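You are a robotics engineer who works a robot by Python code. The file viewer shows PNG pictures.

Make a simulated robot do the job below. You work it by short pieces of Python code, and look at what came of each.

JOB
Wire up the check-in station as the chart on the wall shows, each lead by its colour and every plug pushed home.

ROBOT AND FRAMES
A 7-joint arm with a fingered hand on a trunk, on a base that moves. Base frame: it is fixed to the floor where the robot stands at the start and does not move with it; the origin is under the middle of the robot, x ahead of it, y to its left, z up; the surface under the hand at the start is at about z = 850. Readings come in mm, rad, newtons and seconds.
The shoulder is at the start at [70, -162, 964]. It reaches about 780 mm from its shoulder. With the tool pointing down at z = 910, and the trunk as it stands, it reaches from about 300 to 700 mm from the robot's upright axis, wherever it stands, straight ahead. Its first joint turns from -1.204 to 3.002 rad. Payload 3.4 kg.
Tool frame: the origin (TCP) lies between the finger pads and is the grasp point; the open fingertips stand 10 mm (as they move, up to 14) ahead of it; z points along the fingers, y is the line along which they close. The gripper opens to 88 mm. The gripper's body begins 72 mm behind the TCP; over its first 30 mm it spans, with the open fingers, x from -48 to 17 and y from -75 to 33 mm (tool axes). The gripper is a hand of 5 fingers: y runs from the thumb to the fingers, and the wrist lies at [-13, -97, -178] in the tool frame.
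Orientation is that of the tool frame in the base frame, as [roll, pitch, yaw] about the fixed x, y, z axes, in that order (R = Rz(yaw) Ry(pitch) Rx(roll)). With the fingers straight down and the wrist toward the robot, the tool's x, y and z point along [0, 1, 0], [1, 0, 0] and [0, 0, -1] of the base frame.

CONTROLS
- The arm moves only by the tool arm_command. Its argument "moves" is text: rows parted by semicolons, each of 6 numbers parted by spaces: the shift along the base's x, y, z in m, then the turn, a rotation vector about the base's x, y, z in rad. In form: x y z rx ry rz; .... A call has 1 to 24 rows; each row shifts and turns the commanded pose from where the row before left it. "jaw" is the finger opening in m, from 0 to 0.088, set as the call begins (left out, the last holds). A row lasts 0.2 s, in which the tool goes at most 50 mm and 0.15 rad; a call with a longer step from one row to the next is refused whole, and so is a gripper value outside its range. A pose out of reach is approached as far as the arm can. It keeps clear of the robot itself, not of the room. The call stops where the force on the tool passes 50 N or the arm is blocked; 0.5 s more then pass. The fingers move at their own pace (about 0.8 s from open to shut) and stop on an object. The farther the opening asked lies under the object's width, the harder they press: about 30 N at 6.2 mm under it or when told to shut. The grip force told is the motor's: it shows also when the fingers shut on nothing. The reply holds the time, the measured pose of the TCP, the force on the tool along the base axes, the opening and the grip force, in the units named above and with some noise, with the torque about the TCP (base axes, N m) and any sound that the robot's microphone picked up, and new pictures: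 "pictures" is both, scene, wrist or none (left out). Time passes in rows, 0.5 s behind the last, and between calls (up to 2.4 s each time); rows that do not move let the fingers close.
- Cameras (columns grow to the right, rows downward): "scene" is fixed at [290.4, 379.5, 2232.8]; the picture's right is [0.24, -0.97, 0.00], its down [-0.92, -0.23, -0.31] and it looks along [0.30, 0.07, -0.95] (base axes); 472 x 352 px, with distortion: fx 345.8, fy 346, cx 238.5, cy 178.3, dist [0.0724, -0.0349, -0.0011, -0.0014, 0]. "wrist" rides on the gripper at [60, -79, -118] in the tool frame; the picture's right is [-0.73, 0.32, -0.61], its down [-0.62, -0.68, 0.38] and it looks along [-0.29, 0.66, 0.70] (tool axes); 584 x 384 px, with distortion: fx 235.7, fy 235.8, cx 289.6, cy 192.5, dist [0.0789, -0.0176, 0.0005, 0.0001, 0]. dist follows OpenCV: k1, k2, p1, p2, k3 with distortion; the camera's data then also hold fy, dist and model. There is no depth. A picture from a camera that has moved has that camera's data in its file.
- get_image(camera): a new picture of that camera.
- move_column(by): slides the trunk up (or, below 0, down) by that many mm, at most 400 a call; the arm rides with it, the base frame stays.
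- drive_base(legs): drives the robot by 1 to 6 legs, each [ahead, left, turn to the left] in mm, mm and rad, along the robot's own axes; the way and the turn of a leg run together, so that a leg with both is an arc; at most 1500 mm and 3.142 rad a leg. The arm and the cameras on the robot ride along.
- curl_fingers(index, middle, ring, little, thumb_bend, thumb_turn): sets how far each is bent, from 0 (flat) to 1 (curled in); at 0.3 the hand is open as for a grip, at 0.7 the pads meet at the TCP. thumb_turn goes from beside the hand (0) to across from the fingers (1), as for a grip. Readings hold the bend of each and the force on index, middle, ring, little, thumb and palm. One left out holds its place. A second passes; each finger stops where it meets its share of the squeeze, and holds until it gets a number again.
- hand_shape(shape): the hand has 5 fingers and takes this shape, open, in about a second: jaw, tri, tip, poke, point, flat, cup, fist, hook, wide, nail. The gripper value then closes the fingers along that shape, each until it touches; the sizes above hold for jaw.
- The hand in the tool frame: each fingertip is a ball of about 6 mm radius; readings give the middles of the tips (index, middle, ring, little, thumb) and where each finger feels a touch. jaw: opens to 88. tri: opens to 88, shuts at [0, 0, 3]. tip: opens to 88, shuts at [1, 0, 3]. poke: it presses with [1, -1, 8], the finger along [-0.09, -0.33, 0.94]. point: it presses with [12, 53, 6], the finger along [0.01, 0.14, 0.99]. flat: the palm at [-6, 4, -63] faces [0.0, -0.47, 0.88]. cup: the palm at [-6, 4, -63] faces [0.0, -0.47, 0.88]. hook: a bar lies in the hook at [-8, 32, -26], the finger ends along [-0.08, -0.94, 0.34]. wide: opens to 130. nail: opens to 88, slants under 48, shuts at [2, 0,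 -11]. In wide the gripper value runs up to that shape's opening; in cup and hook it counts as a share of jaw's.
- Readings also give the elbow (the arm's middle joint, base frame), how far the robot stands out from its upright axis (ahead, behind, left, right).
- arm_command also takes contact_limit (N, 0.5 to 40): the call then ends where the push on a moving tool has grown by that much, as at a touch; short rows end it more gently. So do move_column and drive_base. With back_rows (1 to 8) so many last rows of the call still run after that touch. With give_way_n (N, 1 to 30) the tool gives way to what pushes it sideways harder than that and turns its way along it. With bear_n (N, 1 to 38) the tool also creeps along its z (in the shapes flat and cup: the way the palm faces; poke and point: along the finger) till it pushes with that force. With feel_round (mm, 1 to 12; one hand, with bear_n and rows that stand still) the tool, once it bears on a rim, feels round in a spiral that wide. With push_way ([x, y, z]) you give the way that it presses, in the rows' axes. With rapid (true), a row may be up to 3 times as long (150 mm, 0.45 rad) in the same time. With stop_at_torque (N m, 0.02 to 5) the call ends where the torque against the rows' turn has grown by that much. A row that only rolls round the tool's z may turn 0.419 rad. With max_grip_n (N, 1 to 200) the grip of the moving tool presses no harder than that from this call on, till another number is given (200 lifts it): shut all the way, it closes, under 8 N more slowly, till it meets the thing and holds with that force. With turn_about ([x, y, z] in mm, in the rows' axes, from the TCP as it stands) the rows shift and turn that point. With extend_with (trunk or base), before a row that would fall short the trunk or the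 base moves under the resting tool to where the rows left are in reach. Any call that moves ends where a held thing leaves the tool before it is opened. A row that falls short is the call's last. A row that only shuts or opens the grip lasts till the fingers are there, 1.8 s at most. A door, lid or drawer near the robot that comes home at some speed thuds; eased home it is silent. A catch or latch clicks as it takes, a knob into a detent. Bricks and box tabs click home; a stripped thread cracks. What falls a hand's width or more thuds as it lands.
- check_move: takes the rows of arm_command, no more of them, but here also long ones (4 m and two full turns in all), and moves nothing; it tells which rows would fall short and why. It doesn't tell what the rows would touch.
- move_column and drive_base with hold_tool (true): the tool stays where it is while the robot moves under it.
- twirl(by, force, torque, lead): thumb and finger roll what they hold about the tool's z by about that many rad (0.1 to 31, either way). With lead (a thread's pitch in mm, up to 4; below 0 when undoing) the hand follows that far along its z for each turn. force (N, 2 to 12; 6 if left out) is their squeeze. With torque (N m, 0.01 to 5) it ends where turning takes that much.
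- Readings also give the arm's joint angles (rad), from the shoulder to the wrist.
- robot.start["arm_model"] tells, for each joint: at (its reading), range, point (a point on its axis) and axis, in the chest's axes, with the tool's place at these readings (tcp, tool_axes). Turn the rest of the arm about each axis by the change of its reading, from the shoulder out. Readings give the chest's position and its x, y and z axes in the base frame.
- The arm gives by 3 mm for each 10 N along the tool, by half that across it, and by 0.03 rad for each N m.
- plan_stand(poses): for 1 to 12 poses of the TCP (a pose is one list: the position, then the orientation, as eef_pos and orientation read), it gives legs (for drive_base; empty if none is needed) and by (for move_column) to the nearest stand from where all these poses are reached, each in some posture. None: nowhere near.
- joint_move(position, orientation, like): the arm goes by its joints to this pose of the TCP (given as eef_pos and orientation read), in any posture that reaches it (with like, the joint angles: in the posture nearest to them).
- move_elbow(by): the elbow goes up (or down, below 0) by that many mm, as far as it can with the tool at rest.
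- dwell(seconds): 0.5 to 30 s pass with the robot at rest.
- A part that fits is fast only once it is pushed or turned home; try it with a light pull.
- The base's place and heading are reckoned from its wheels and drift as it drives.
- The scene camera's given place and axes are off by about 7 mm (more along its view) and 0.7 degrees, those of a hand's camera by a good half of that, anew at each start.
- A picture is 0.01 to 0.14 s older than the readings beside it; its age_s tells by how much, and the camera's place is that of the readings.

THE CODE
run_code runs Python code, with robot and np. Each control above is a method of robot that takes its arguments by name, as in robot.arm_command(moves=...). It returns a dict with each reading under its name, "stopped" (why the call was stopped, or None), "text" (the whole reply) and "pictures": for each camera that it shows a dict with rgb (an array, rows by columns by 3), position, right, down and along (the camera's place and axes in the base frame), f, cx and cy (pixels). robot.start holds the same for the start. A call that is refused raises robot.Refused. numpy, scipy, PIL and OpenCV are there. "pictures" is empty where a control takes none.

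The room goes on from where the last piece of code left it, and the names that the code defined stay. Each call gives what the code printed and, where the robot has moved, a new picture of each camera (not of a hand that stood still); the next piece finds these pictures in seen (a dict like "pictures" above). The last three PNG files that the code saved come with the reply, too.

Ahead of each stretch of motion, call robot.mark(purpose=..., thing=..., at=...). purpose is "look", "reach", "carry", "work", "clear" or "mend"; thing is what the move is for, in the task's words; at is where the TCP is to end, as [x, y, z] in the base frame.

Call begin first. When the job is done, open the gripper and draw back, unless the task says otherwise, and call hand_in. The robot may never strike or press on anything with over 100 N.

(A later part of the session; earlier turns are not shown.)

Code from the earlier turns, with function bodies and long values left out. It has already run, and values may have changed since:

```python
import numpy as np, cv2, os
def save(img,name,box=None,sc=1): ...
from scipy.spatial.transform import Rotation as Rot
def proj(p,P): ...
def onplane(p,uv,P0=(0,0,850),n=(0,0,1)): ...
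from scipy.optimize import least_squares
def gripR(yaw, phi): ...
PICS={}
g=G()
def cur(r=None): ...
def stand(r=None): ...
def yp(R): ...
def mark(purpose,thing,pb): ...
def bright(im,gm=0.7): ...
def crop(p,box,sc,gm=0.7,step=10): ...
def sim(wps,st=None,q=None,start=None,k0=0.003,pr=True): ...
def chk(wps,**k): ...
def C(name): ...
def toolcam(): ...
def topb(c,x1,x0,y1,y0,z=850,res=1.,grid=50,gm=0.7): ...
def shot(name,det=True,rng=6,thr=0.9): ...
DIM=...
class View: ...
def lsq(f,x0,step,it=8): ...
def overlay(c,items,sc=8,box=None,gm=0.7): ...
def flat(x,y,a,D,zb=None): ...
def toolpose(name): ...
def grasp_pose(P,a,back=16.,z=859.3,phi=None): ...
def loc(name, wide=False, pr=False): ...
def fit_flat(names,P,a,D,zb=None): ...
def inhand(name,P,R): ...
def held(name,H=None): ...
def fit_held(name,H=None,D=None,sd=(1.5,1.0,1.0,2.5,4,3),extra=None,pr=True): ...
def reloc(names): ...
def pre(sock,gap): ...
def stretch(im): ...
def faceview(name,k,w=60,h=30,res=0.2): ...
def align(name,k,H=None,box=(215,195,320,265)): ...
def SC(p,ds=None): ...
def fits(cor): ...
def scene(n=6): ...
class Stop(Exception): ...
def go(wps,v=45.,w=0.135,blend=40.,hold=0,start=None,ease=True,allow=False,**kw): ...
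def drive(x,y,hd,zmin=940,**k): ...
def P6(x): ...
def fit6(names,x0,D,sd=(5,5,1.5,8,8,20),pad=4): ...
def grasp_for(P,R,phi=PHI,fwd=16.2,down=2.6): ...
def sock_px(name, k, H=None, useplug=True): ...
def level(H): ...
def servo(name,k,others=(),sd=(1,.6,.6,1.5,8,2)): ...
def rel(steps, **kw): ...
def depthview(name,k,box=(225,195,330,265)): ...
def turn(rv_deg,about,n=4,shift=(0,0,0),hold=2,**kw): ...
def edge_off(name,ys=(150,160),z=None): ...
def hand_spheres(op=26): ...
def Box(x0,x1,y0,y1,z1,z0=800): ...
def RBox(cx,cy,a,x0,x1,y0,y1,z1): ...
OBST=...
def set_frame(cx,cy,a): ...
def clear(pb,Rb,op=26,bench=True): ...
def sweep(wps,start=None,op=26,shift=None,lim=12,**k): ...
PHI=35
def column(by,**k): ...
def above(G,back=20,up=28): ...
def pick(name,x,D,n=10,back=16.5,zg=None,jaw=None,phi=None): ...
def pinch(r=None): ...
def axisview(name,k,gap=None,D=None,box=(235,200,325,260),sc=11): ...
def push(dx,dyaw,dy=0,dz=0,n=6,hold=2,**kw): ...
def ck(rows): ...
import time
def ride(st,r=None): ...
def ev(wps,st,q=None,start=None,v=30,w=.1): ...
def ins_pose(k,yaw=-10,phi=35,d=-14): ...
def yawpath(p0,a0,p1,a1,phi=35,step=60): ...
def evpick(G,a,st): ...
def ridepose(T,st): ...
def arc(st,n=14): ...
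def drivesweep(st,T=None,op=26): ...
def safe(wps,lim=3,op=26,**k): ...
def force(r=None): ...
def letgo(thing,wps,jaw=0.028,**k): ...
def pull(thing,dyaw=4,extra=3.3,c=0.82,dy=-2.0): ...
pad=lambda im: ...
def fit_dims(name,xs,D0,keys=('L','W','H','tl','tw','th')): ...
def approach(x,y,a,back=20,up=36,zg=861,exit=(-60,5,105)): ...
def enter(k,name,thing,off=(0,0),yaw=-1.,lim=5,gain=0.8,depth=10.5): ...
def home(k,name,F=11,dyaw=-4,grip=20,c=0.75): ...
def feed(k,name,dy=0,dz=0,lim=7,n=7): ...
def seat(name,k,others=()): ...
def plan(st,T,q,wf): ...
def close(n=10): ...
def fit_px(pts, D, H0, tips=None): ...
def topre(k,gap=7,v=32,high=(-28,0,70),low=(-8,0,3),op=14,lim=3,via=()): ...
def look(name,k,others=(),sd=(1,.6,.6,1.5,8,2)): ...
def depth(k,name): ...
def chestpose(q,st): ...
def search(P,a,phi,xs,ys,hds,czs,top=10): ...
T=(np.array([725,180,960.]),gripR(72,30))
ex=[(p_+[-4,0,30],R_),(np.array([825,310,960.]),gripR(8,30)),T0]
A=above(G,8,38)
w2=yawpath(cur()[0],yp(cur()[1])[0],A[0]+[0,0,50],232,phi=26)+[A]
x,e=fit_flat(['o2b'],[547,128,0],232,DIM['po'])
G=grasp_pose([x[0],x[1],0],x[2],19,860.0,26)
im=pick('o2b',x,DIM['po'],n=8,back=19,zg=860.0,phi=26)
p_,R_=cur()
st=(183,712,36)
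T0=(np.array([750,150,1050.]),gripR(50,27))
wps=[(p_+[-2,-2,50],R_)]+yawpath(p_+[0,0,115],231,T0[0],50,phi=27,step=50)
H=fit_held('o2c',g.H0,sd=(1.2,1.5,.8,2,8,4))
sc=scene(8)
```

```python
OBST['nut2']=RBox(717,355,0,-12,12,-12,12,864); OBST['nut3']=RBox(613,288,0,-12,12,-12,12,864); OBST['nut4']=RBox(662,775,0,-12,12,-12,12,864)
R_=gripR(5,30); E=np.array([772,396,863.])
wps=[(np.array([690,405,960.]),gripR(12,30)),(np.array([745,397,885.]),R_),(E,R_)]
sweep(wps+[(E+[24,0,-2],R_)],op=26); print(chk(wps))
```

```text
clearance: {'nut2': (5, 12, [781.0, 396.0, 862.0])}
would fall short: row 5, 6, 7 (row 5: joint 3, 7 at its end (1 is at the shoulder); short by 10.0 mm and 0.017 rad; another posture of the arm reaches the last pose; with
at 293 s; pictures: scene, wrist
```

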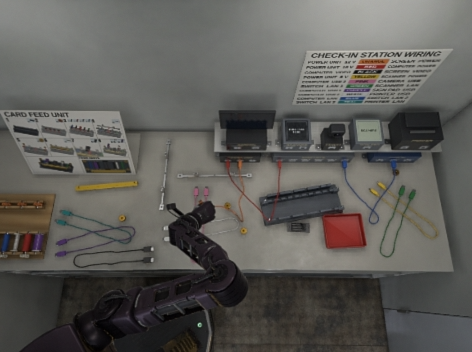

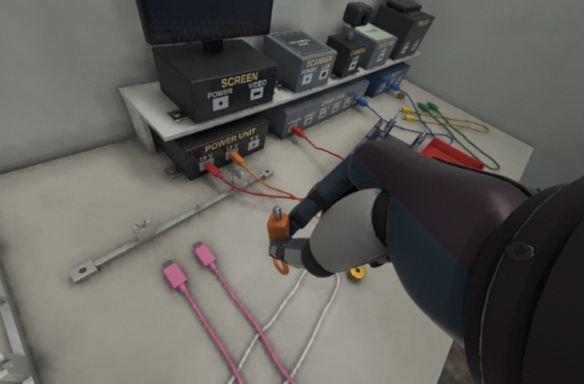

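```python
p_,R0_=cur()
for dz in (70,100):
    s_=list(stand()); s_[3]-=dz
    w_=[(np.array([725,400,895.]),gripR(10,30)),(E+[-12,0,6],R_),(E,R_),(E+[24,0,-2],R_)]
    sim(w_,st=tuple(s_),start=(p_-[0,0,dz],R0_))
```

```text
[725. 400. 895.] err 0.0 marg 0.02 [ 0.97  1.85 -1.74  2.04  0.46 -1.17  2.99] elbow [ 471.  347. 1223.] low 1223.0
   [760. 396. 869.] err 0.0 marg 0.01 [ 1.02  1.7  -1.78  1.84  0.53 -1.17  2.99] elbow [ 503.  364. 1196.] low 1196.0
   [772. 396. 863.] err 0.0 marg 0.01 [ 1.03  1.67 -1.79  1.78  0.54 -1.15  2.98] elbow [ 510.  370. 1190.] low 1190.0
   [796. 396. 861.] err 0.0 marg 0.02 [ 1.05  1.62 -1.78  1.67  0.58 -1.12  2.92] elbow [ 522.  378. 1182.] low 1182.0
   [725. 400. 895.] err 0.0 marg 0.09 [ 0.94  1.91 -1.63  2.09  0.52 -1.19  2.91] elbow [ 458.  343. 1209.] low 1209.0
   [760. 396. 869.] err 0.0 marg 0.08 [ 0.98  1.77 -1.66  1.9   0.58 -1.21  2.92] elbow [ 491.  357. 1180.] low 1180.0
   [772. 396. 863.] err 0.0 marg 0.08 [ 0.99  1.73 -1.66  1.84  0.59 -1.19  2.9 ] elbow [ 499.  362. 1174.] low 1174.0
   [796. 396. 861.] err 0.0 marg 0.10 [ 1.01  1.68 -1.65  1.73  0.62 -1.17  2.84] elbow [ 511.  370. 1165.] low 1165.0
at 293 s; pictures: none, as the robot has not moved
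```

```python
R_=gripR(18,30); E=np.array([775,388,863.5])
mark('mend','orange lead plug: lay it down to grip anew',E)
column(-110)
wps=[(np.array([720,385,895.]),R_),(E+[-12,-4,6],R_),(E,R_)]
safe(wps+[(E+[22,7,-2],R_)],op=24,lim=2); go(wps,v=22,blend=20,hold=1)
shot('o2d',rng=5); loc('o2d'); save(crop(C('o2d'),[205,175,335,285],8),'a.png'); print(g.r['fingertips'])
```

```text
t 295.4 tcp [673.  434.2 941.6] yaw/tilt/roll [26.1, 27.0, 0.2] F [ 0.3 -0.5 -0.1] w 2.5 gf 3.5 q [ 0.84  2.18 -1.49  2.4   0.52 -1.07  2.73] stop: None
     touch: [[1.7, 3.8, 3.7], -, -, -, [1.4, -7.2, 3.3]]
     stops so far: 1, the hardest at 54 N
   clearance: {'nut2': (6, 12, [775.0, 388.0, 864.0])}
t 297.6 tcp [774.1 388.7 863.5] yaw/tilt/roll [18.3, 30.0, 0.1] F [-0.3 -0.   1.4] w 2.8 gf 3.8 q [ 0.87  1.84 -1.6   1.87  0.49 -0.96  2.8 ] stop: None
     touch: [[1.4, 4.1, 2.6], -, -, -, [1.2, -7.8, 2.8]]
     joints allow a turn about the tool's z of: [1.396, -1.222]
     stops so far: 1, the hardest at 54 N
o2d  PU19(-0.5,0.2|0.67) PU12(-0.2,0.2|0.59) PU5(-0.5,0.2|0.98) cPOW(0.5,0.8|0.37) cVID(-0.2,0.5|0.90) USB1(0.0,0.5|0.91) USB2(0.0,0.5|0.89) USB3(1.2,0.5|0.82) cLAN(-0.5,-0.2|0.36)
[[0.4, 5.0, 2.6], [-7.1, -3.2, -46.5], [-20.5, -4.4, -52.4], [-30.2, -5.9, -56.1], [0.1, -9.6, 1.6]]
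at 298 s; pictures: scene, wrist, a.png
```

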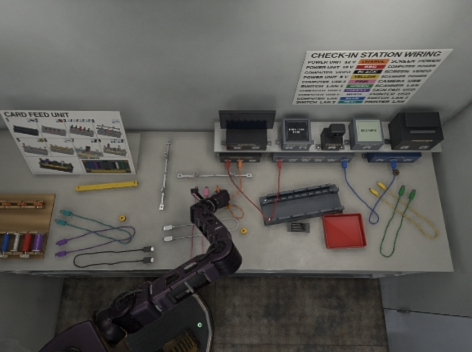

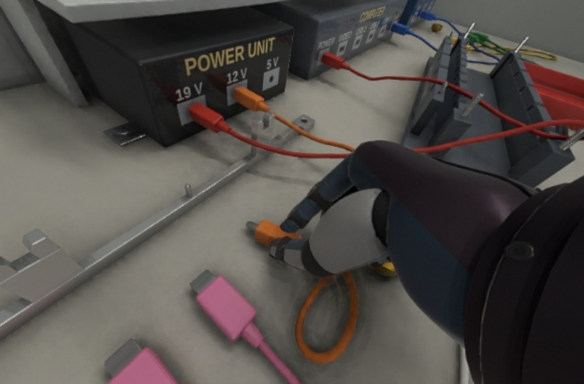

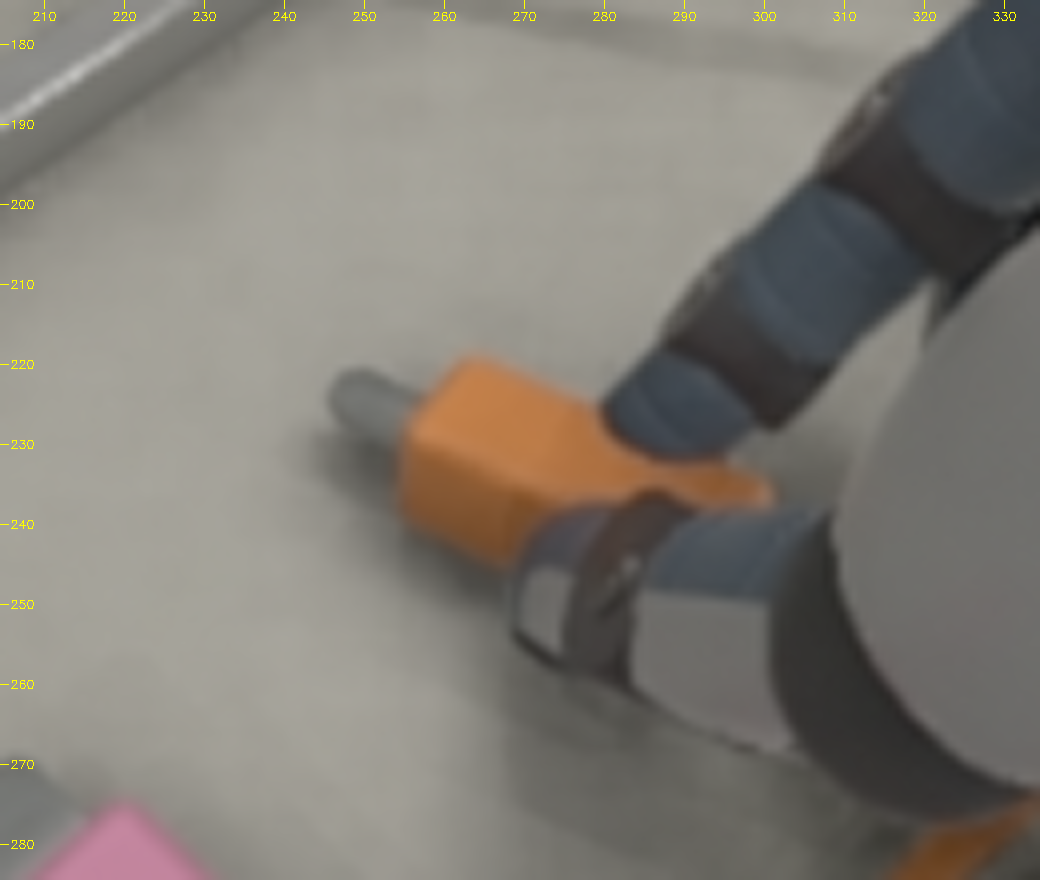

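```python
mark('mend','orange lead plug: let it settle',cur()[0]+[0,0,14])
r=rel([(0,0,0),(0,0,0),(0,0,7),(0,0,7)],jaw=0.028)
shot('o2e',rng=5); loc('o2e'); c=C('o2e'); save(crop(c,[205,175,365,335],6),'a.png')
x,e=fit_flat(['o2e'],[793,396,0],18,DIM['po']); print(x,e)
save(overlay(c,[flat(*x,DIM['po'])+(DIM['po'],)]),'b.png')
```

```text
t 299.7 tcp [774.1 387.5 876.2] yaw/tilt/roll [18.3, 30.0, 0.1] F [-0.3 -0.1 -0.3] w 27.1 gf 0.1 q [ 0.88  1.87 -1.57  1.89  0.52 -0.96  2.76] stop: None
     joints allow a turn about the tool's z of: [1.396, -1.222]
     stops so far: 1, the hardest at 54 N
    [0.1, 0.0, 0.0, 0.0, 0.0, 0.1] [0.1, 19.8, 4.4] [0.0, -21.2, 3.0]
o2e  PU19(-0.2,-0.2|0.68) PU12(0.0,-0.2|0.59) PU5(-0.5,-0.2|0.98) cPOW(0.2,-0.2|0.37) cVID(-0.5,-0.2|0.91) USB1(-0.2,-0.2|0.90) USB2(-0.2,-0.2|0.87) USB3(0.5,-0.5|0.81) cLAN(-1.0,-1.2|0.35)
[792.20213676 389.87302826  -4.40649995] 1.088674803474378
at 300 s; pictures: scene, wrist, a.png, b.png
```

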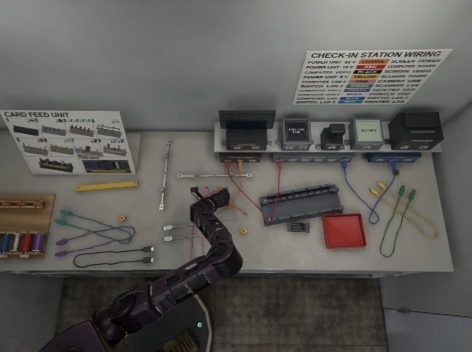

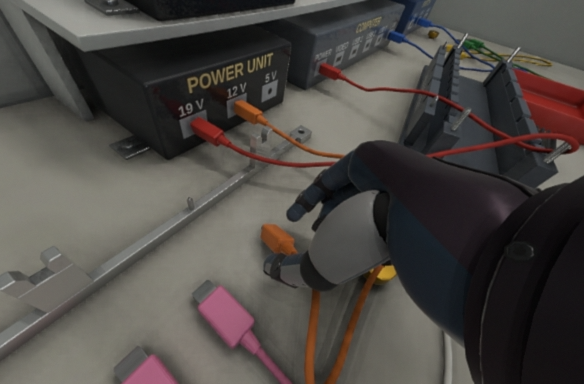

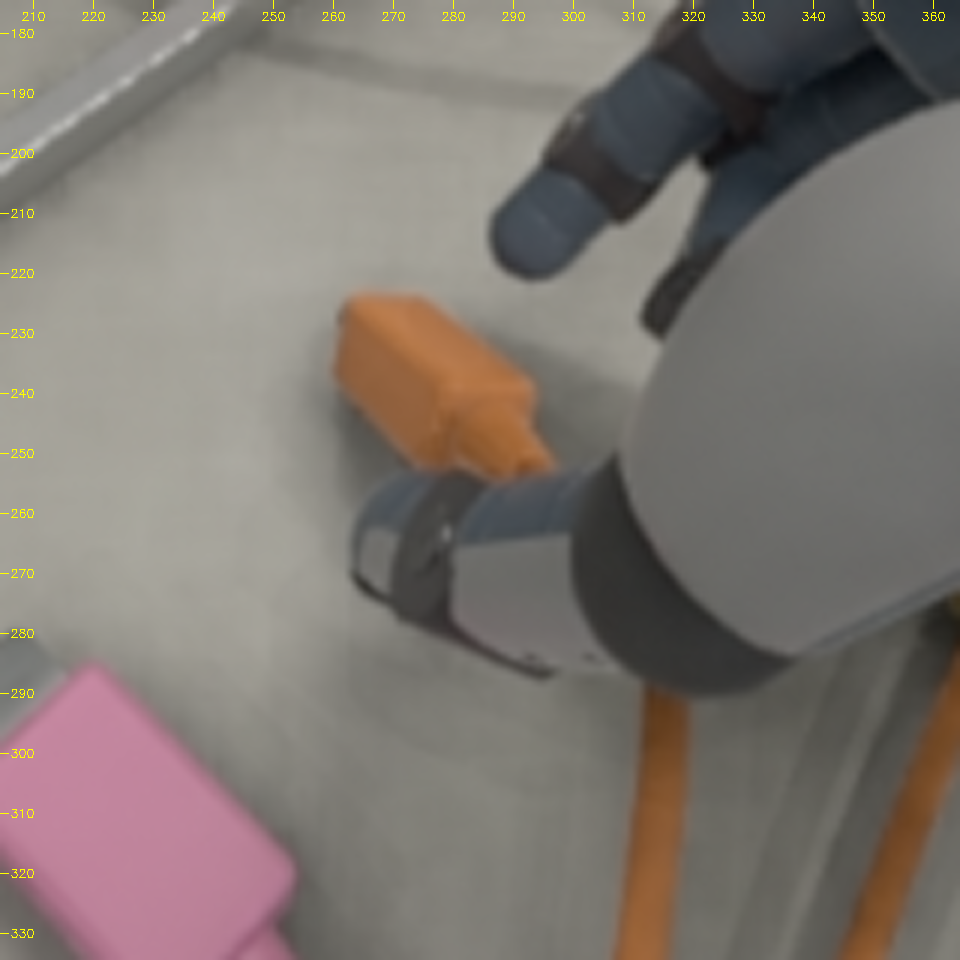

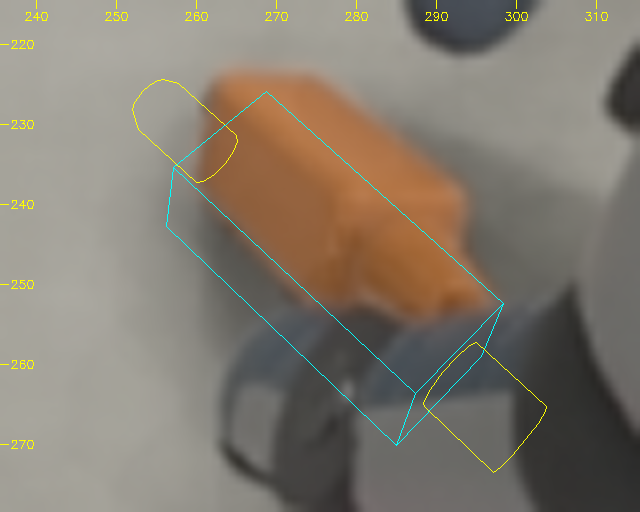

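```python
D=DIM['po']; w,h=D['W']/2,D['H']/2; L=D['L']
pts=[((-L,w,h),(278.8,240.3)),((-L,-w,h),(294,237.5)),((-L,w,-h),(277.5,254)),((0,w,h),(262.3,224.3)),((0,-w,h),(274.5,223)),((0,w,-h),(260.3,236.8))]
def f(x):
    P,R=P6(x); low=min((np.array([[0,a,b] for a in(-w,w) for b in(-h,h)]+[[9.9,0,-2.5]])@R.T+P)[:,2])
    return np.r_[(proj(c,np.array([a for a,b in pts])@R.T+P)-np.array([b for a,b in pts])).ravel()/0.7,(low-851)/1.]
best=min((least_squares(f,[790,385,860,r0,p0,y0]) for r0 in(0,40) for p0 in(0,30) for y0 in(-40,0)),key=lambda s:s.cost); print(best.x.round(1),best.cost)
save(np.hstack([overlay(c,[P6(best.x)+(D,)])]),'a.png')
sc=scene(8); save(topb(sc,960,560,560,200,z=855,res=0.45),'b.png')
save(cv2.resize(bright(c['rgb']).astype(np.uint8),None,fx=2,fy=2,interpolation=cv2.INTER_CUBIC),'c.png')
```

```text
[791.4 384.9 857.6  15.2  34.4 -24.4] 6.744952126829574
at 300 s; pictures: a.png, b.png, c.png
```

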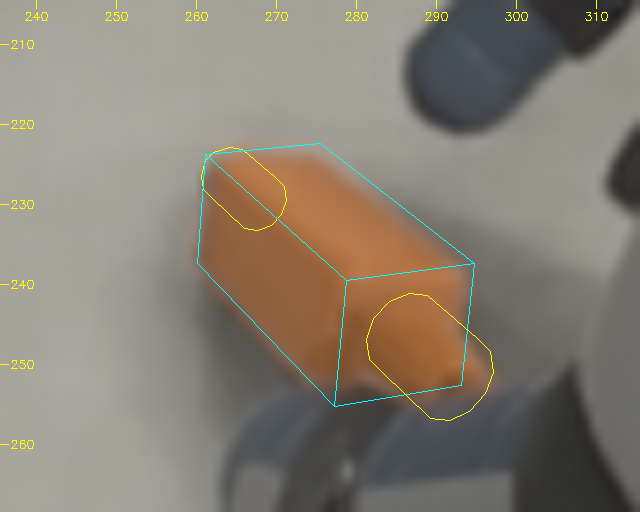

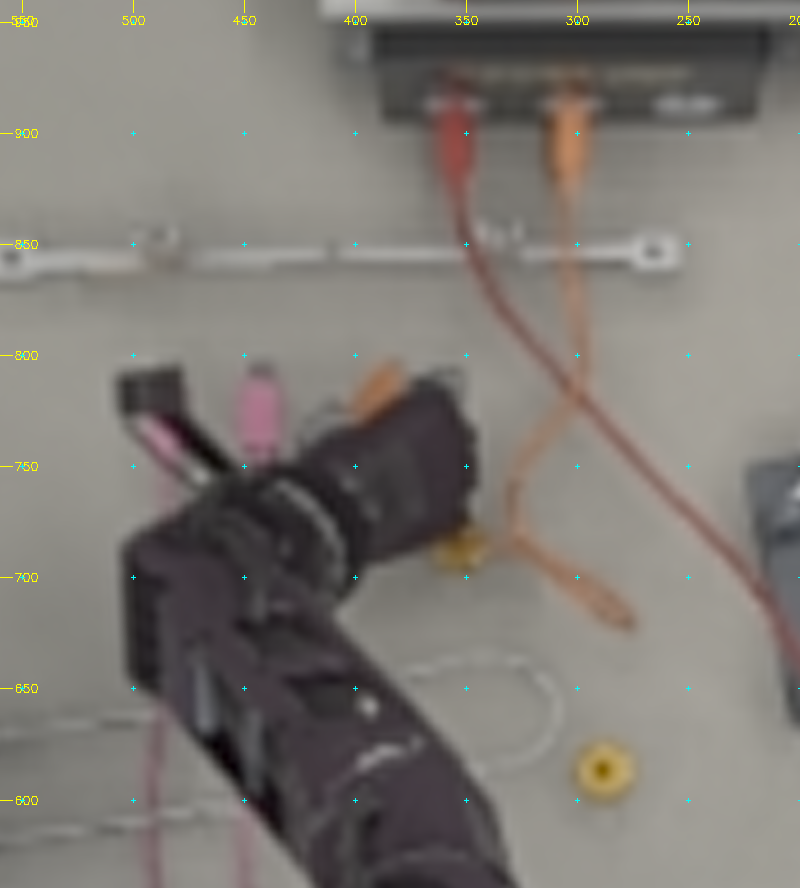

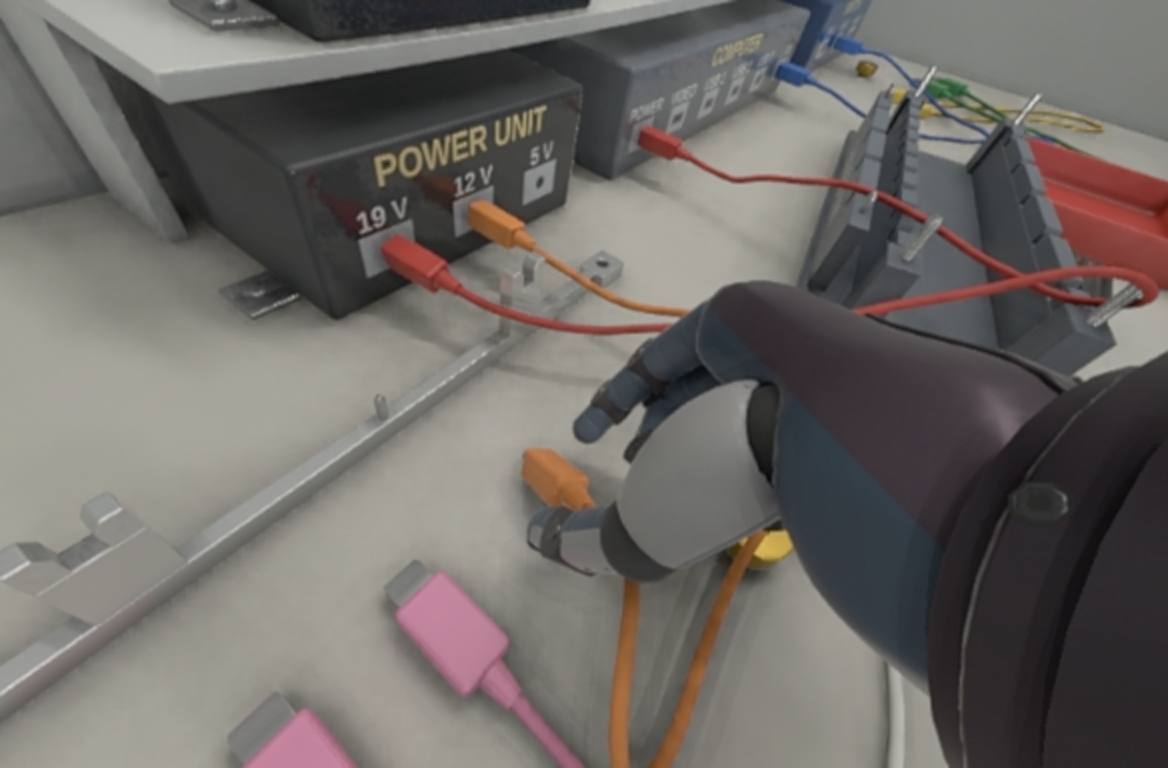

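```python
p_,R_=cur(); mark('mend','orange lead plug: let it settle',p_+[4,-10,42])
go([(p_+[4,-10,42],R_)],v=20,hold=2)
shot('o2f',rng=5); loc('o2f'); c=C('o2f')
save(cv2.resize(bright(c['rgb']).astype(np.uint8),None,fx=2,fy=2,interpolation=cv2.INTER_CUBIC),'c.png')
sc=scene(8); save(topb(sc,960,560,560,200,z=855,res=0.45),'b.png')
```

```text
t 301.0 tcp [778.1 377.2 917.7] yaw/tilt/roll [18.3, 30.0, 0.1] F [ 1.  -1.1  1. ] w 27.1 gf 0.0 q [ 0.88  1.95 -1.47  1.91  0.64 -0.97  2.62] stop: None
     mean force: [0.21, -0.07, 0.19]
     joints allow a turn about the tool's z of: [1.571, -1.396]
     stops so far: 1, the hardest at 54 N
o2f  PU19(-1.0,0.5|0.74) PU12(-0.2,0.0|0.56) PU5(-0.8,0.0|0.98) cPOW(0.0,0.2|0.41) cVID(-0.5,0.0|0.91) USB1(0.0,-0.2|0.87) USB2(-0.2,-0.2|0.85) USB3(0.8,-0.5|0.77) cLAN(-2.2,-2.0|0.34) sPOW(-0.8,-0.5|0.99) sVID(-0.8,-0.5|0.99) scPOW(-0.5,-0.5|0.97)
at 301 s; pictures: scene, wrist, c.png, b.png
```

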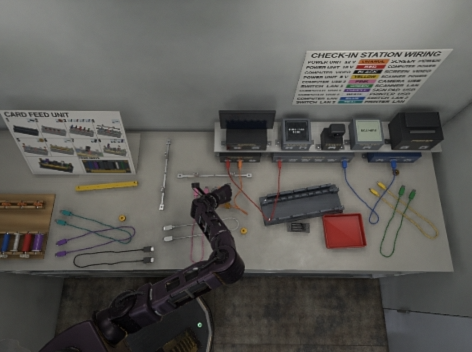

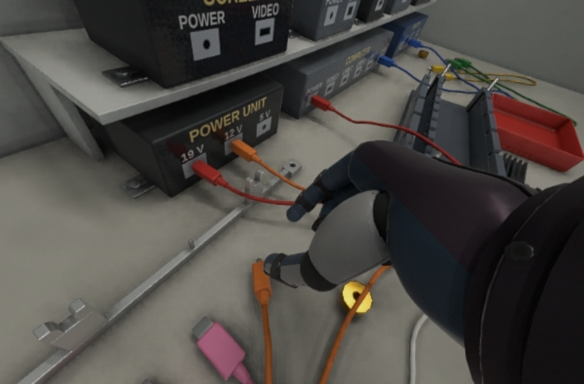

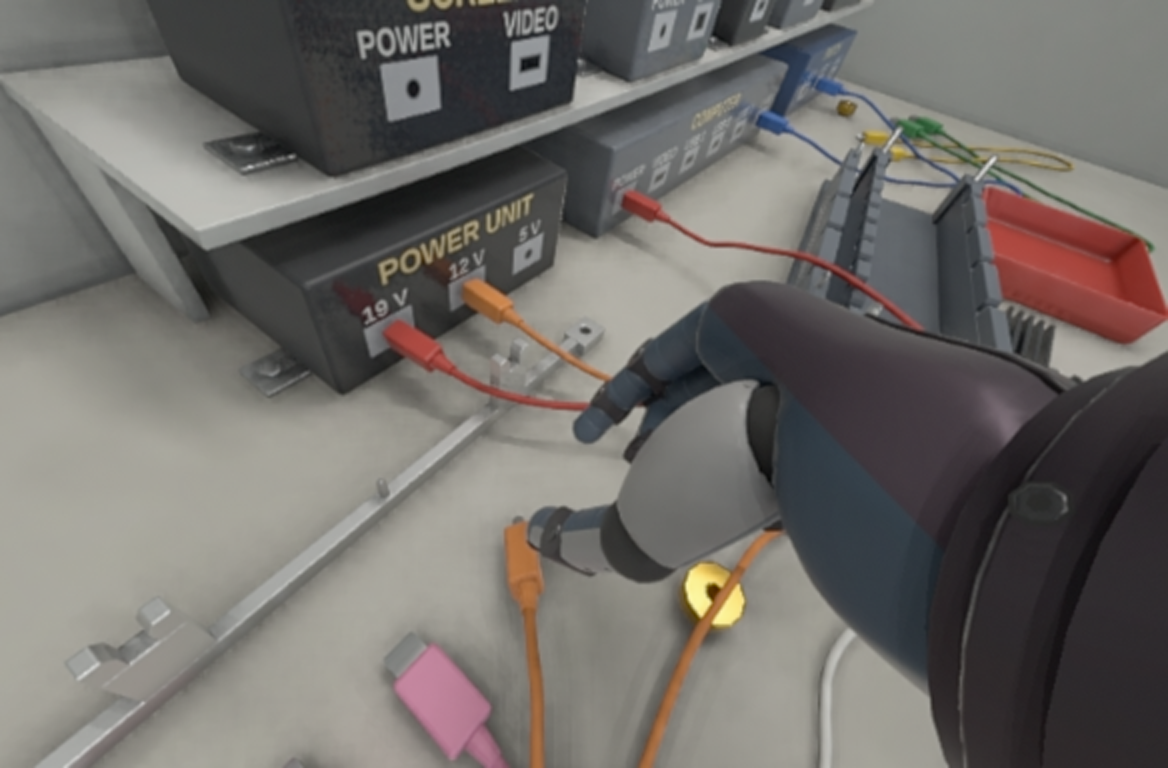

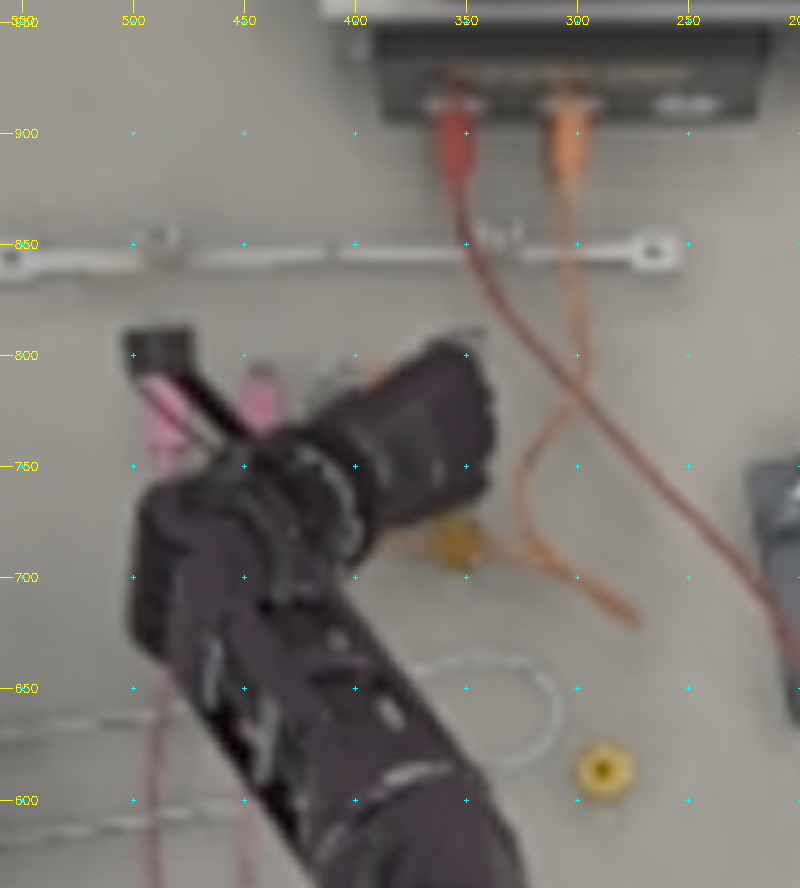

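```python
best=None
for r0 in (0,30,60):
  for p0 in (0,20):
    P0=onplane(c,(259,263),(0,0,857))[0]
    x,e=fit6(['o2f'],[P0[0],P0[1],857,r0,p0,-55],DIM['po'],sd=(5,5,1.5,20,15,20)); print(x.round(1),round(e,2))
    if best is None or e<best[0]: best=(e,x)
save(np.hstack([crop(c,[225,245,305,325],9),overlay(c,[P6(best[1])+(DIM['po'],)],sc=9,box=[225,245,305,325])]),'a.png')
x=best[1]
for a in (-15,-25,-35,-45,-55):
    for phi in (30,20):
        G_=(np.array([x[0]-9,x[1]+13,862.]),gripR(a,phi)); print(a,phi,chk([(G_[0]+[0,0,40],G_[1]),G_])[:90])
```

```text
[ 7.943e+02  3.829e+02  8.546e+02 -2.000e-01 -1.700e+00 -3.970e+01] 0.76
[ 7.934e+02  3.837e+02  8.545e+02  5.000e-01  9.700e+00 -4.130e+01] 0.78
[ 7.944e+02  3.829e+02  8.546e+02  5.000e-01 -2.400e+00 -3.950e+01] 0.77
[ 7.940e+02  3.834e+02  8.549e+02  7.000e-01  2.100e+00 -4.010e+01] 0.78
[ 7.944e+02  3.828e+02  8.545e+02  7.000e-01 -1.500e+00 -3.980e+01] 0.79
[ 7.943e+02  3.832e+02  8.550e+02  8.000e-01 -1.000e+00 -3.960e+01] 0.8
-15 30 would fall short: row 6 (row 6: joint 6, 7 at its end (1 is at the shoulder); short by 23.
-15 20 every row is in reach
-25 30 would fall short: row 6, 7 (row 6: joint 6, 7 at its end (1 is at the shoulder); short by 
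-25 20 every row is in reach
-35 30 would fall short: row 6, 7, 8, 9 (row 6: joint 6, 7 at its end (1 is at the shoulder); sho
-35 20 would fall short: row 9 (row 9: joint 6, 7 at its end (1 is at the shoulder); short by 5.0
-45 30 would fall short: row 6, 7, 8, 9, 10 (row 6: joint 6, 7 at its end (1 is at the shoulder);
-45 20 would fall short: row 8 (row 8: joint 6, 7 at its end (1 is at the shoulder); short by 3.0
-55 30 would fall short: row 6, 7, 8, 9, 10, 11 (row 6: joint 6, 7 at its end (1 is at the should
-55 20 would fall short: row 7, 8 (row 7: joint 6, 7 at its end (1 is at the shoulder); short by
at 301 s; pictures: scene, wrist, a.png
```

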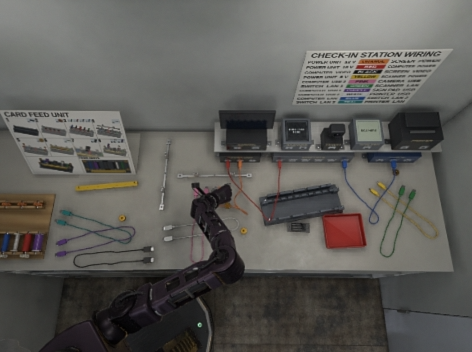

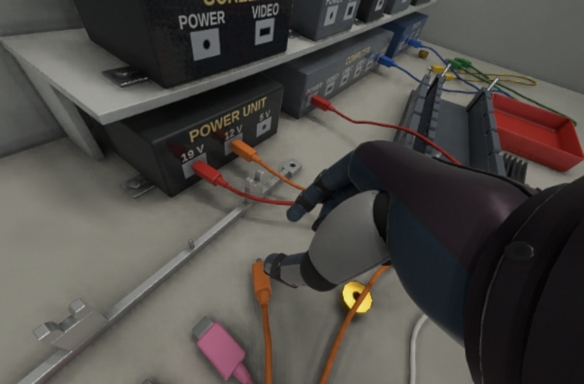

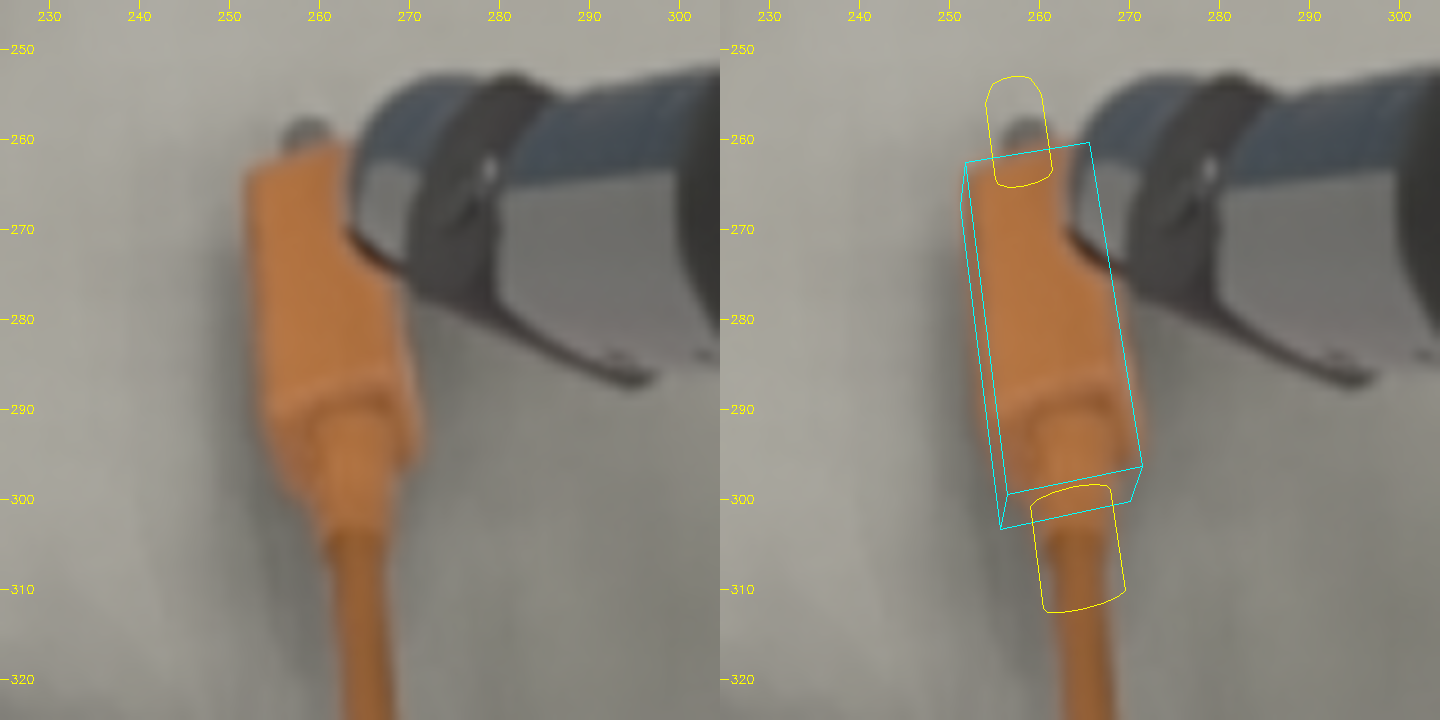

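```python
pts=[((0,w,h),(251.6,263.0)),((0,-w,h),(264.2,259.8)),((-L,w,h),(254.2,290.5)),((-L,-w,h),(269.8,286.3)),((-L,w,-h),(257,301)),((-L,-w,-h),(271.8,296.8)),((-L-10,0,0),(264.2,304.5))]
def f(x):
    P,R=P6(x); low=min((np.array([[0,a,b] for a in(-w,w) for b in(-h,h)]+[[8.5,0,-2.7]])@R.T+P)[:,2])
    return np.r_[(proj(c,np.array([a for a,b in pts])@R.T+P)-np.array([b for a,b in pts])).ravel()/0.7,(low-851)/0.7]
s=least_squares(f,[794,383,858,0,28,-42]); x=s.x; print(x.round(1),s.cost)
x2,e=fit6(['o2f'],x,DIM['po'],sd=(2,2,.7,4,3,4)); print(x2.round(1),e)
save(np.hstack([overlay(c,[P6(x)+(DIM['po'],)],sc=9,box=[225,245,305,325]),overlay(c,[P6(x2)+(DIM['po'],)],sc=9,box=[225,245,305,325])]),'a.png')
P,R=P6((x+x2)/2); e_=Rot.from_matrix(R).as_euler('xyz',degrees=True); R=Rot.from_euler('xyz',[0,e_[1],e_[2]],degrees=True).as_matrix()
for phi in (36,42):
    Rt=R@gripR(0,phi); G_=(P+R@[-18,0,0]-Rt@[0.5,0,2.8],Rt); print(G_[0].round(1),yp(Rt),chk([(G_[0]+[0,0,30],G_[1]),G_])[:90]); sweep([(G_[0]+[0,0,30],G_[1]),G_]); sim([(G_[0]+[0,0,30],G_[1]),G_])
```

```text
[791.7 384.8 857.  -11.4  26.3 -43.5] 1.796214205853329
[791.3 384.2 856.4 -14.5  27.5 -45.1] 0.5782454877891952
[779.4 396.4 867.5] (np.float64(-44.3), np.float64(9.1), np.float64(-0.0)) every row is in reach
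   clearance: all over 12
   [779. 396. 898.] err 189.9 marg 0.00 [ 1.07  1.43 -1.14  1.27  1.16 -1.41  2.77] elbow [ 563.  418. 1130.] low 1130.0
   [779. 396. 868.] err 187.1 marg 0.00 [ 1.19  1.39 -1.42  1.17  1.23 -1.41  2.79] elbow [ 571.  428. 1126.] low 1126.0
[779.2 396.6 867.4] (np.float64(-44.3), np.float64(15.1), np.float64(-0.0)) every row is in reach
   clearance: all over 12
   [779. 397. 897.] err 180.4 marg 0.00 [ 1.    1.45 -1.12  1.36  1.12 -1.41  2.89] elbow [ 558.  413. 1130.] low 1130.0
   [779. 397. 867.] err 178.8 marg 0.00 [ 1.11  1.42 -1.36  1.28  1.17 -1.41  2.91] elbow [ 565.  422. 1125.] low 1125.0
at 301 s; pictures: scene, wrist, a.png
```

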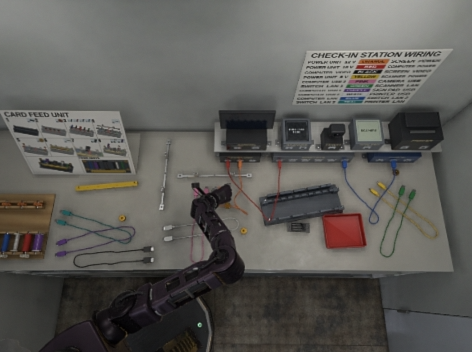

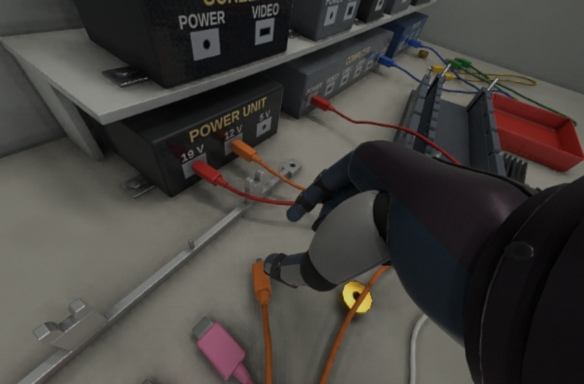

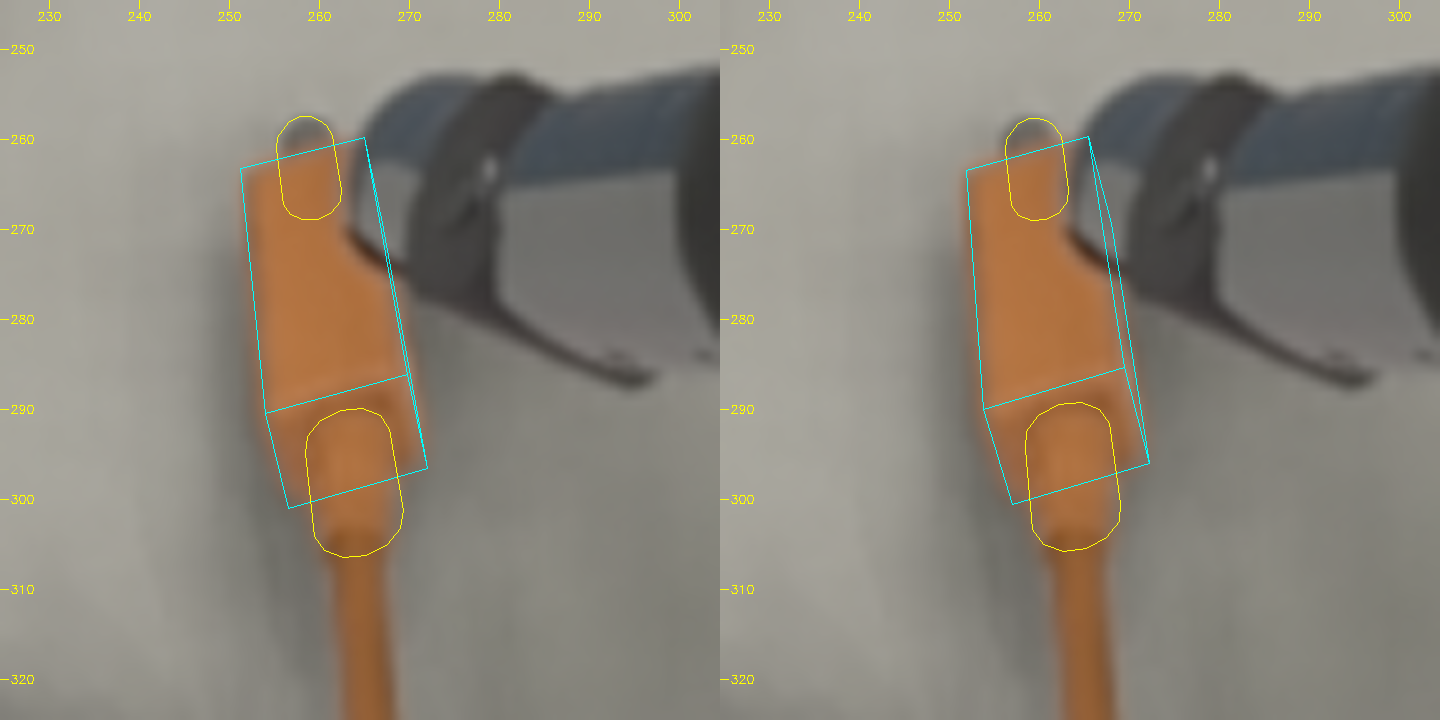

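```python
Rt=gripR(-37,11); G_=(P+R@[-17.5,0,0]-Rt@[0.5,0,2.8]+[0,0,-0.5],Rt)
wps=[(G_[0]+[0,0,28],Rt),G_]; safe(wps)
mark('mend','orange lead plug: grip anew',G_[0]); go(wps,v=30,blend=12,hold=1)
shot('o2g',rng=5); loc('o2g'); c=C('o2g')
x3,e=fit6(['o2g'],(x+x2)/2,DIM['po'],sd=(3,3,1.5,8,8,8)); print(x3.round(1),e)
P3,R3=P6(x3); print('pinch in plug frame',(R3.T@(pinch()[0]+toolpose('o2g')[0]-cur()[0]-P3)).round(1))
save(overlay(c,[P6(x3)+(DIM['po'],)],sc=9,box=[235,195,335,275]),'a.png')
```

```text
clearance: all over 12
t 304.4 tcp [779.2 397.1 867.2] yaw/tilt/roll [-37.1, 11.1, -0.1] F [ 1.4 -0.7  0.8] w 27.1 gf 0.0 q [-0.96  2.03  0.01  1.25  1.78 -1.3   2.81] stop: None
     joints allow a turn about the tool's z of: [0.349, -2.443]
     stops so far: 1, the hardest at 54 N
o2g  PU12(0.5,-0.5|0.38)
[789.4 383.5 852.   -9.   26.3 -44.4] 0.7078592807743449
pinch in plug frame [-19.6   3.3   2.5]
at 304 s; pictures: scene, wrist, a.png
```

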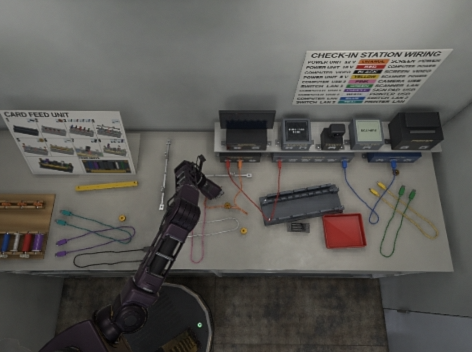

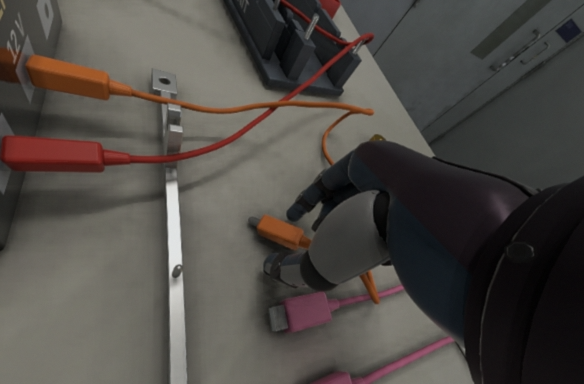

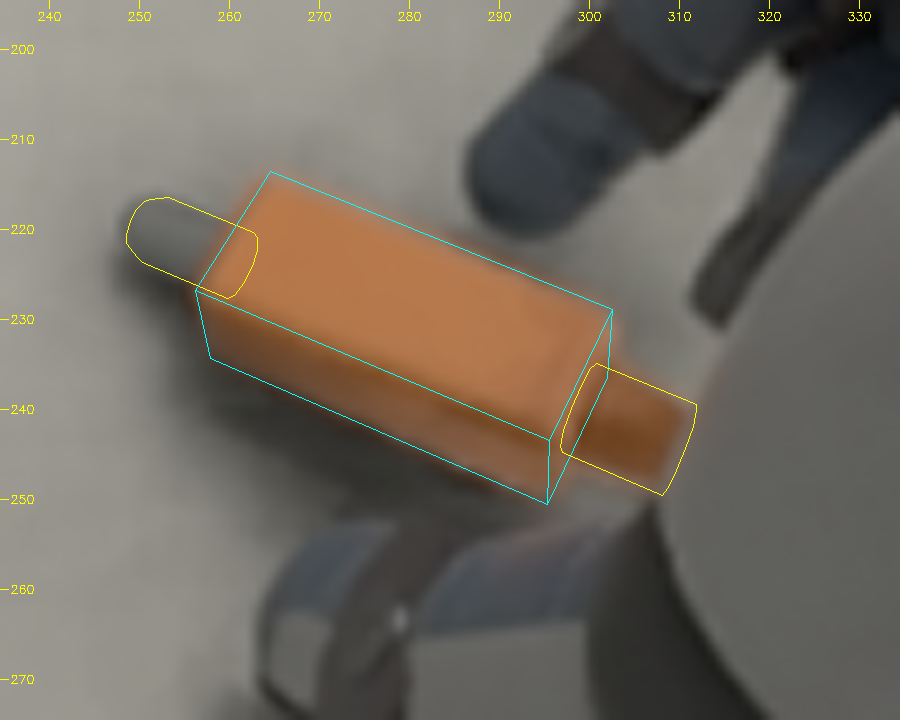

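```python
rel([(0,0,-0.8)]); r=close(10)
shot('o2h',rng=5); loc('o2h'); c=C('o2h')
DIM['po']=g.D=dict(DIM['po'],W=11.2,H=10.2,L=29.0)
H0=inhand('o2h',P,Rot.from_euler('xyz',[0,27,-38],degrees=True).as_matrix()); t=np.array(g.r['fingertips'])
H=fit_held('o2h',H0,sd=(2,1.5,1.2,3,5,4)); g.H=g.H0=level(H); print('pinch in plug frame',(H[1].T@((t[0]+t[4])/2-H[0])).round(1))
save(overlay(c,[held('o2h',H)+(g.D,)],sc=9,box=[235,195,335,275]),'a.png')
p_,R_=cur(); wps=[(p_+[0,0,40],R_),(np.array([800,350,975.]),gripR(0,35))]; print(chk(wps))
```

```text
t 305.0 tcp [779.2 398.4 867.3] yaw/tilt/roll [-37.1, 11.1, -0.1] F [ 0.5 -0.5 -0.4] w 27.1 gf 0.0 q [-0.97  2.05 -0.    1.25  1.81 -1.28  2.81] stop: None
     joints allow a turn about the tool's z of: [0.349, -2.443]
     stops so far: 1, the hardest at 54 N
    [0.0, 0.0, 0.0, 0.0, 0.0, 0.1] [0.1, 19.8, 4.4] [0.0, -21.2, 3.0]
t 306.6 tcp [779.1 397.9 867.3] yaw/tilt/roll [-37.1, 11.1, -0.1] F [-1.5  0.4  0.4] w 8.2 gf 10.0 q [-0.97  2.05 -0.    1.25  1.81 -1.28  2.81] stop: None
     mean force: [-0.18, -0.05, 0.22]
     touch: [[2.2, 4.4, 3.8], -, -, -, [-0.3, -7.3, 2.1]]
     joints allow a turn about the tool's z of: [0.349, -2.443]
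     stops so far: 1, the hardest at 54 N
    [9.2, 0.0, 0.0, 0.1, 9.3, 0.0] [2.9, 7.9, 3.9] [0.2, -10.4, 1.5]
o2h  PU12(0.8,-0.5|0.37)
   held: change [ 1.9 -2.2  0.9 16.2 -4.6  8.5] rms 1.00 front [22.3 -3.5  0.7] rpy [17.1 -1.6  7.8]
pinch in plug frame [-18.7   6.6  -3.6]
every row is in reach
at 307 s; pictures: scene, wrist, a.png
```

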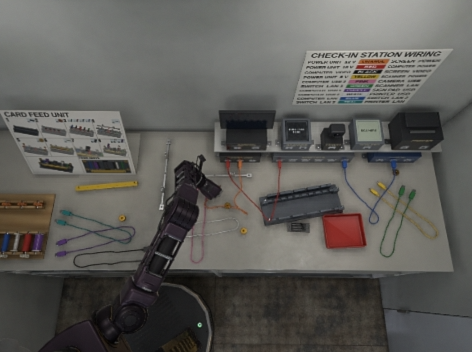

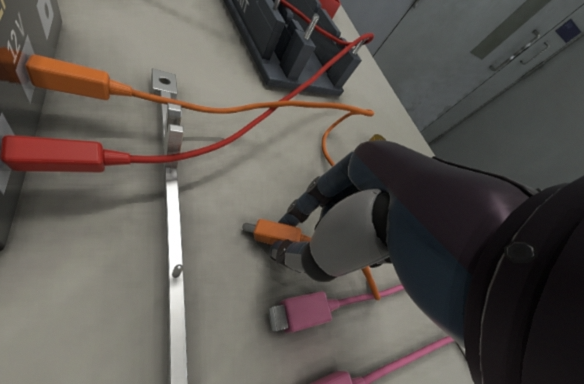

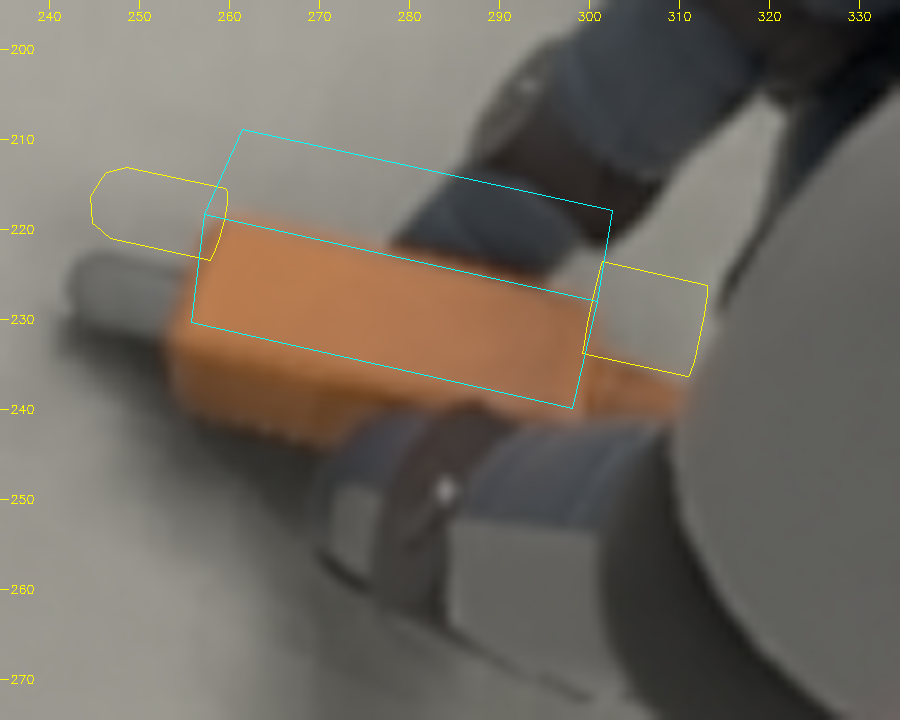

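```python
def fit_hand(name,H0=None,D=None,back=19.,zoff=1.5,multi=True,sdp=10,sdy=4,pr=True):
    # in-hand pose from picture + fingertips: x=(along, side, height offset of the pinch; roll, pitch, yaw in the PHI frame)
    D=D or g.D; r=PICS[name]['r']; t=np.array(r['fingertips']); m=(t[0]+t[4])/2; G0=gripR(0,PHI); d=G0@(t[4]-t[0])
    ly=np.degrees(np.arctan2(-d[0],d[1])); tc=toolcam(); tc['rgb']=PICS[name]['rgb']
    if H0 is not None:
        e=Rot.from_matrix(G0@H0[1]).as_euler('xyz',degrees=True); o=H0[1].T@(m-H0[0]); x0=np.array([o[0],0,o[2],0,e[1],0.5*(e[2]+ly*0.7)]); sd=np.array([1.5,.6,.8,2.5,sdp,sdy])
    else: x0=np.array([-back,0,zoff,0,0,ly*0.7]); sd=np.array([3,.6,2,2.5,sdp,sdy])
    def un(x): R=G0.T@Rot.from_euler('xyz',x[3:],degrees=True).as_matrix(); return m-R@x[:3],R
    best=None
    for dp in ((0,-10,10) if multi else (0,)):
        x=x0+[0,0,0,0,dp,0]
        for i in range(3):
            v=View(tc,*un(x),D,r=r,pad=3); x,e=lsq(lambda x,rb:np.r_[rb(v.res(*un(x),D)),(x-x0)/sd*4],x,[.3,.3,.3,1,1,1],it=6)
        if best is None or e<best[0]: best=(e,x)
    e,x=best; H=un(x)
    if pr: print('   hand: pinch in plug',x[:3].round(1),'rpy',x[3:].round(1),'line %.1f rms %.2f'%(ly,e))
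    return H
t0=time.time(); H=fit_hand('o2h',back=20,zoff=0); print(time.time()-t0); g.H=g.H0=level(H)
save(overlay(c,[held('o2h',H)+(g.D,)],sc=9,box=[235,195,335,275]),'a.png')
```

```text
hand: pinch in plug [-18.8   0.7   0.7] rpy [-3.5  5.9  2.2] line 11.1 rms 0.71
1.8108744621276855
at 307 s; pictures: a.png
```

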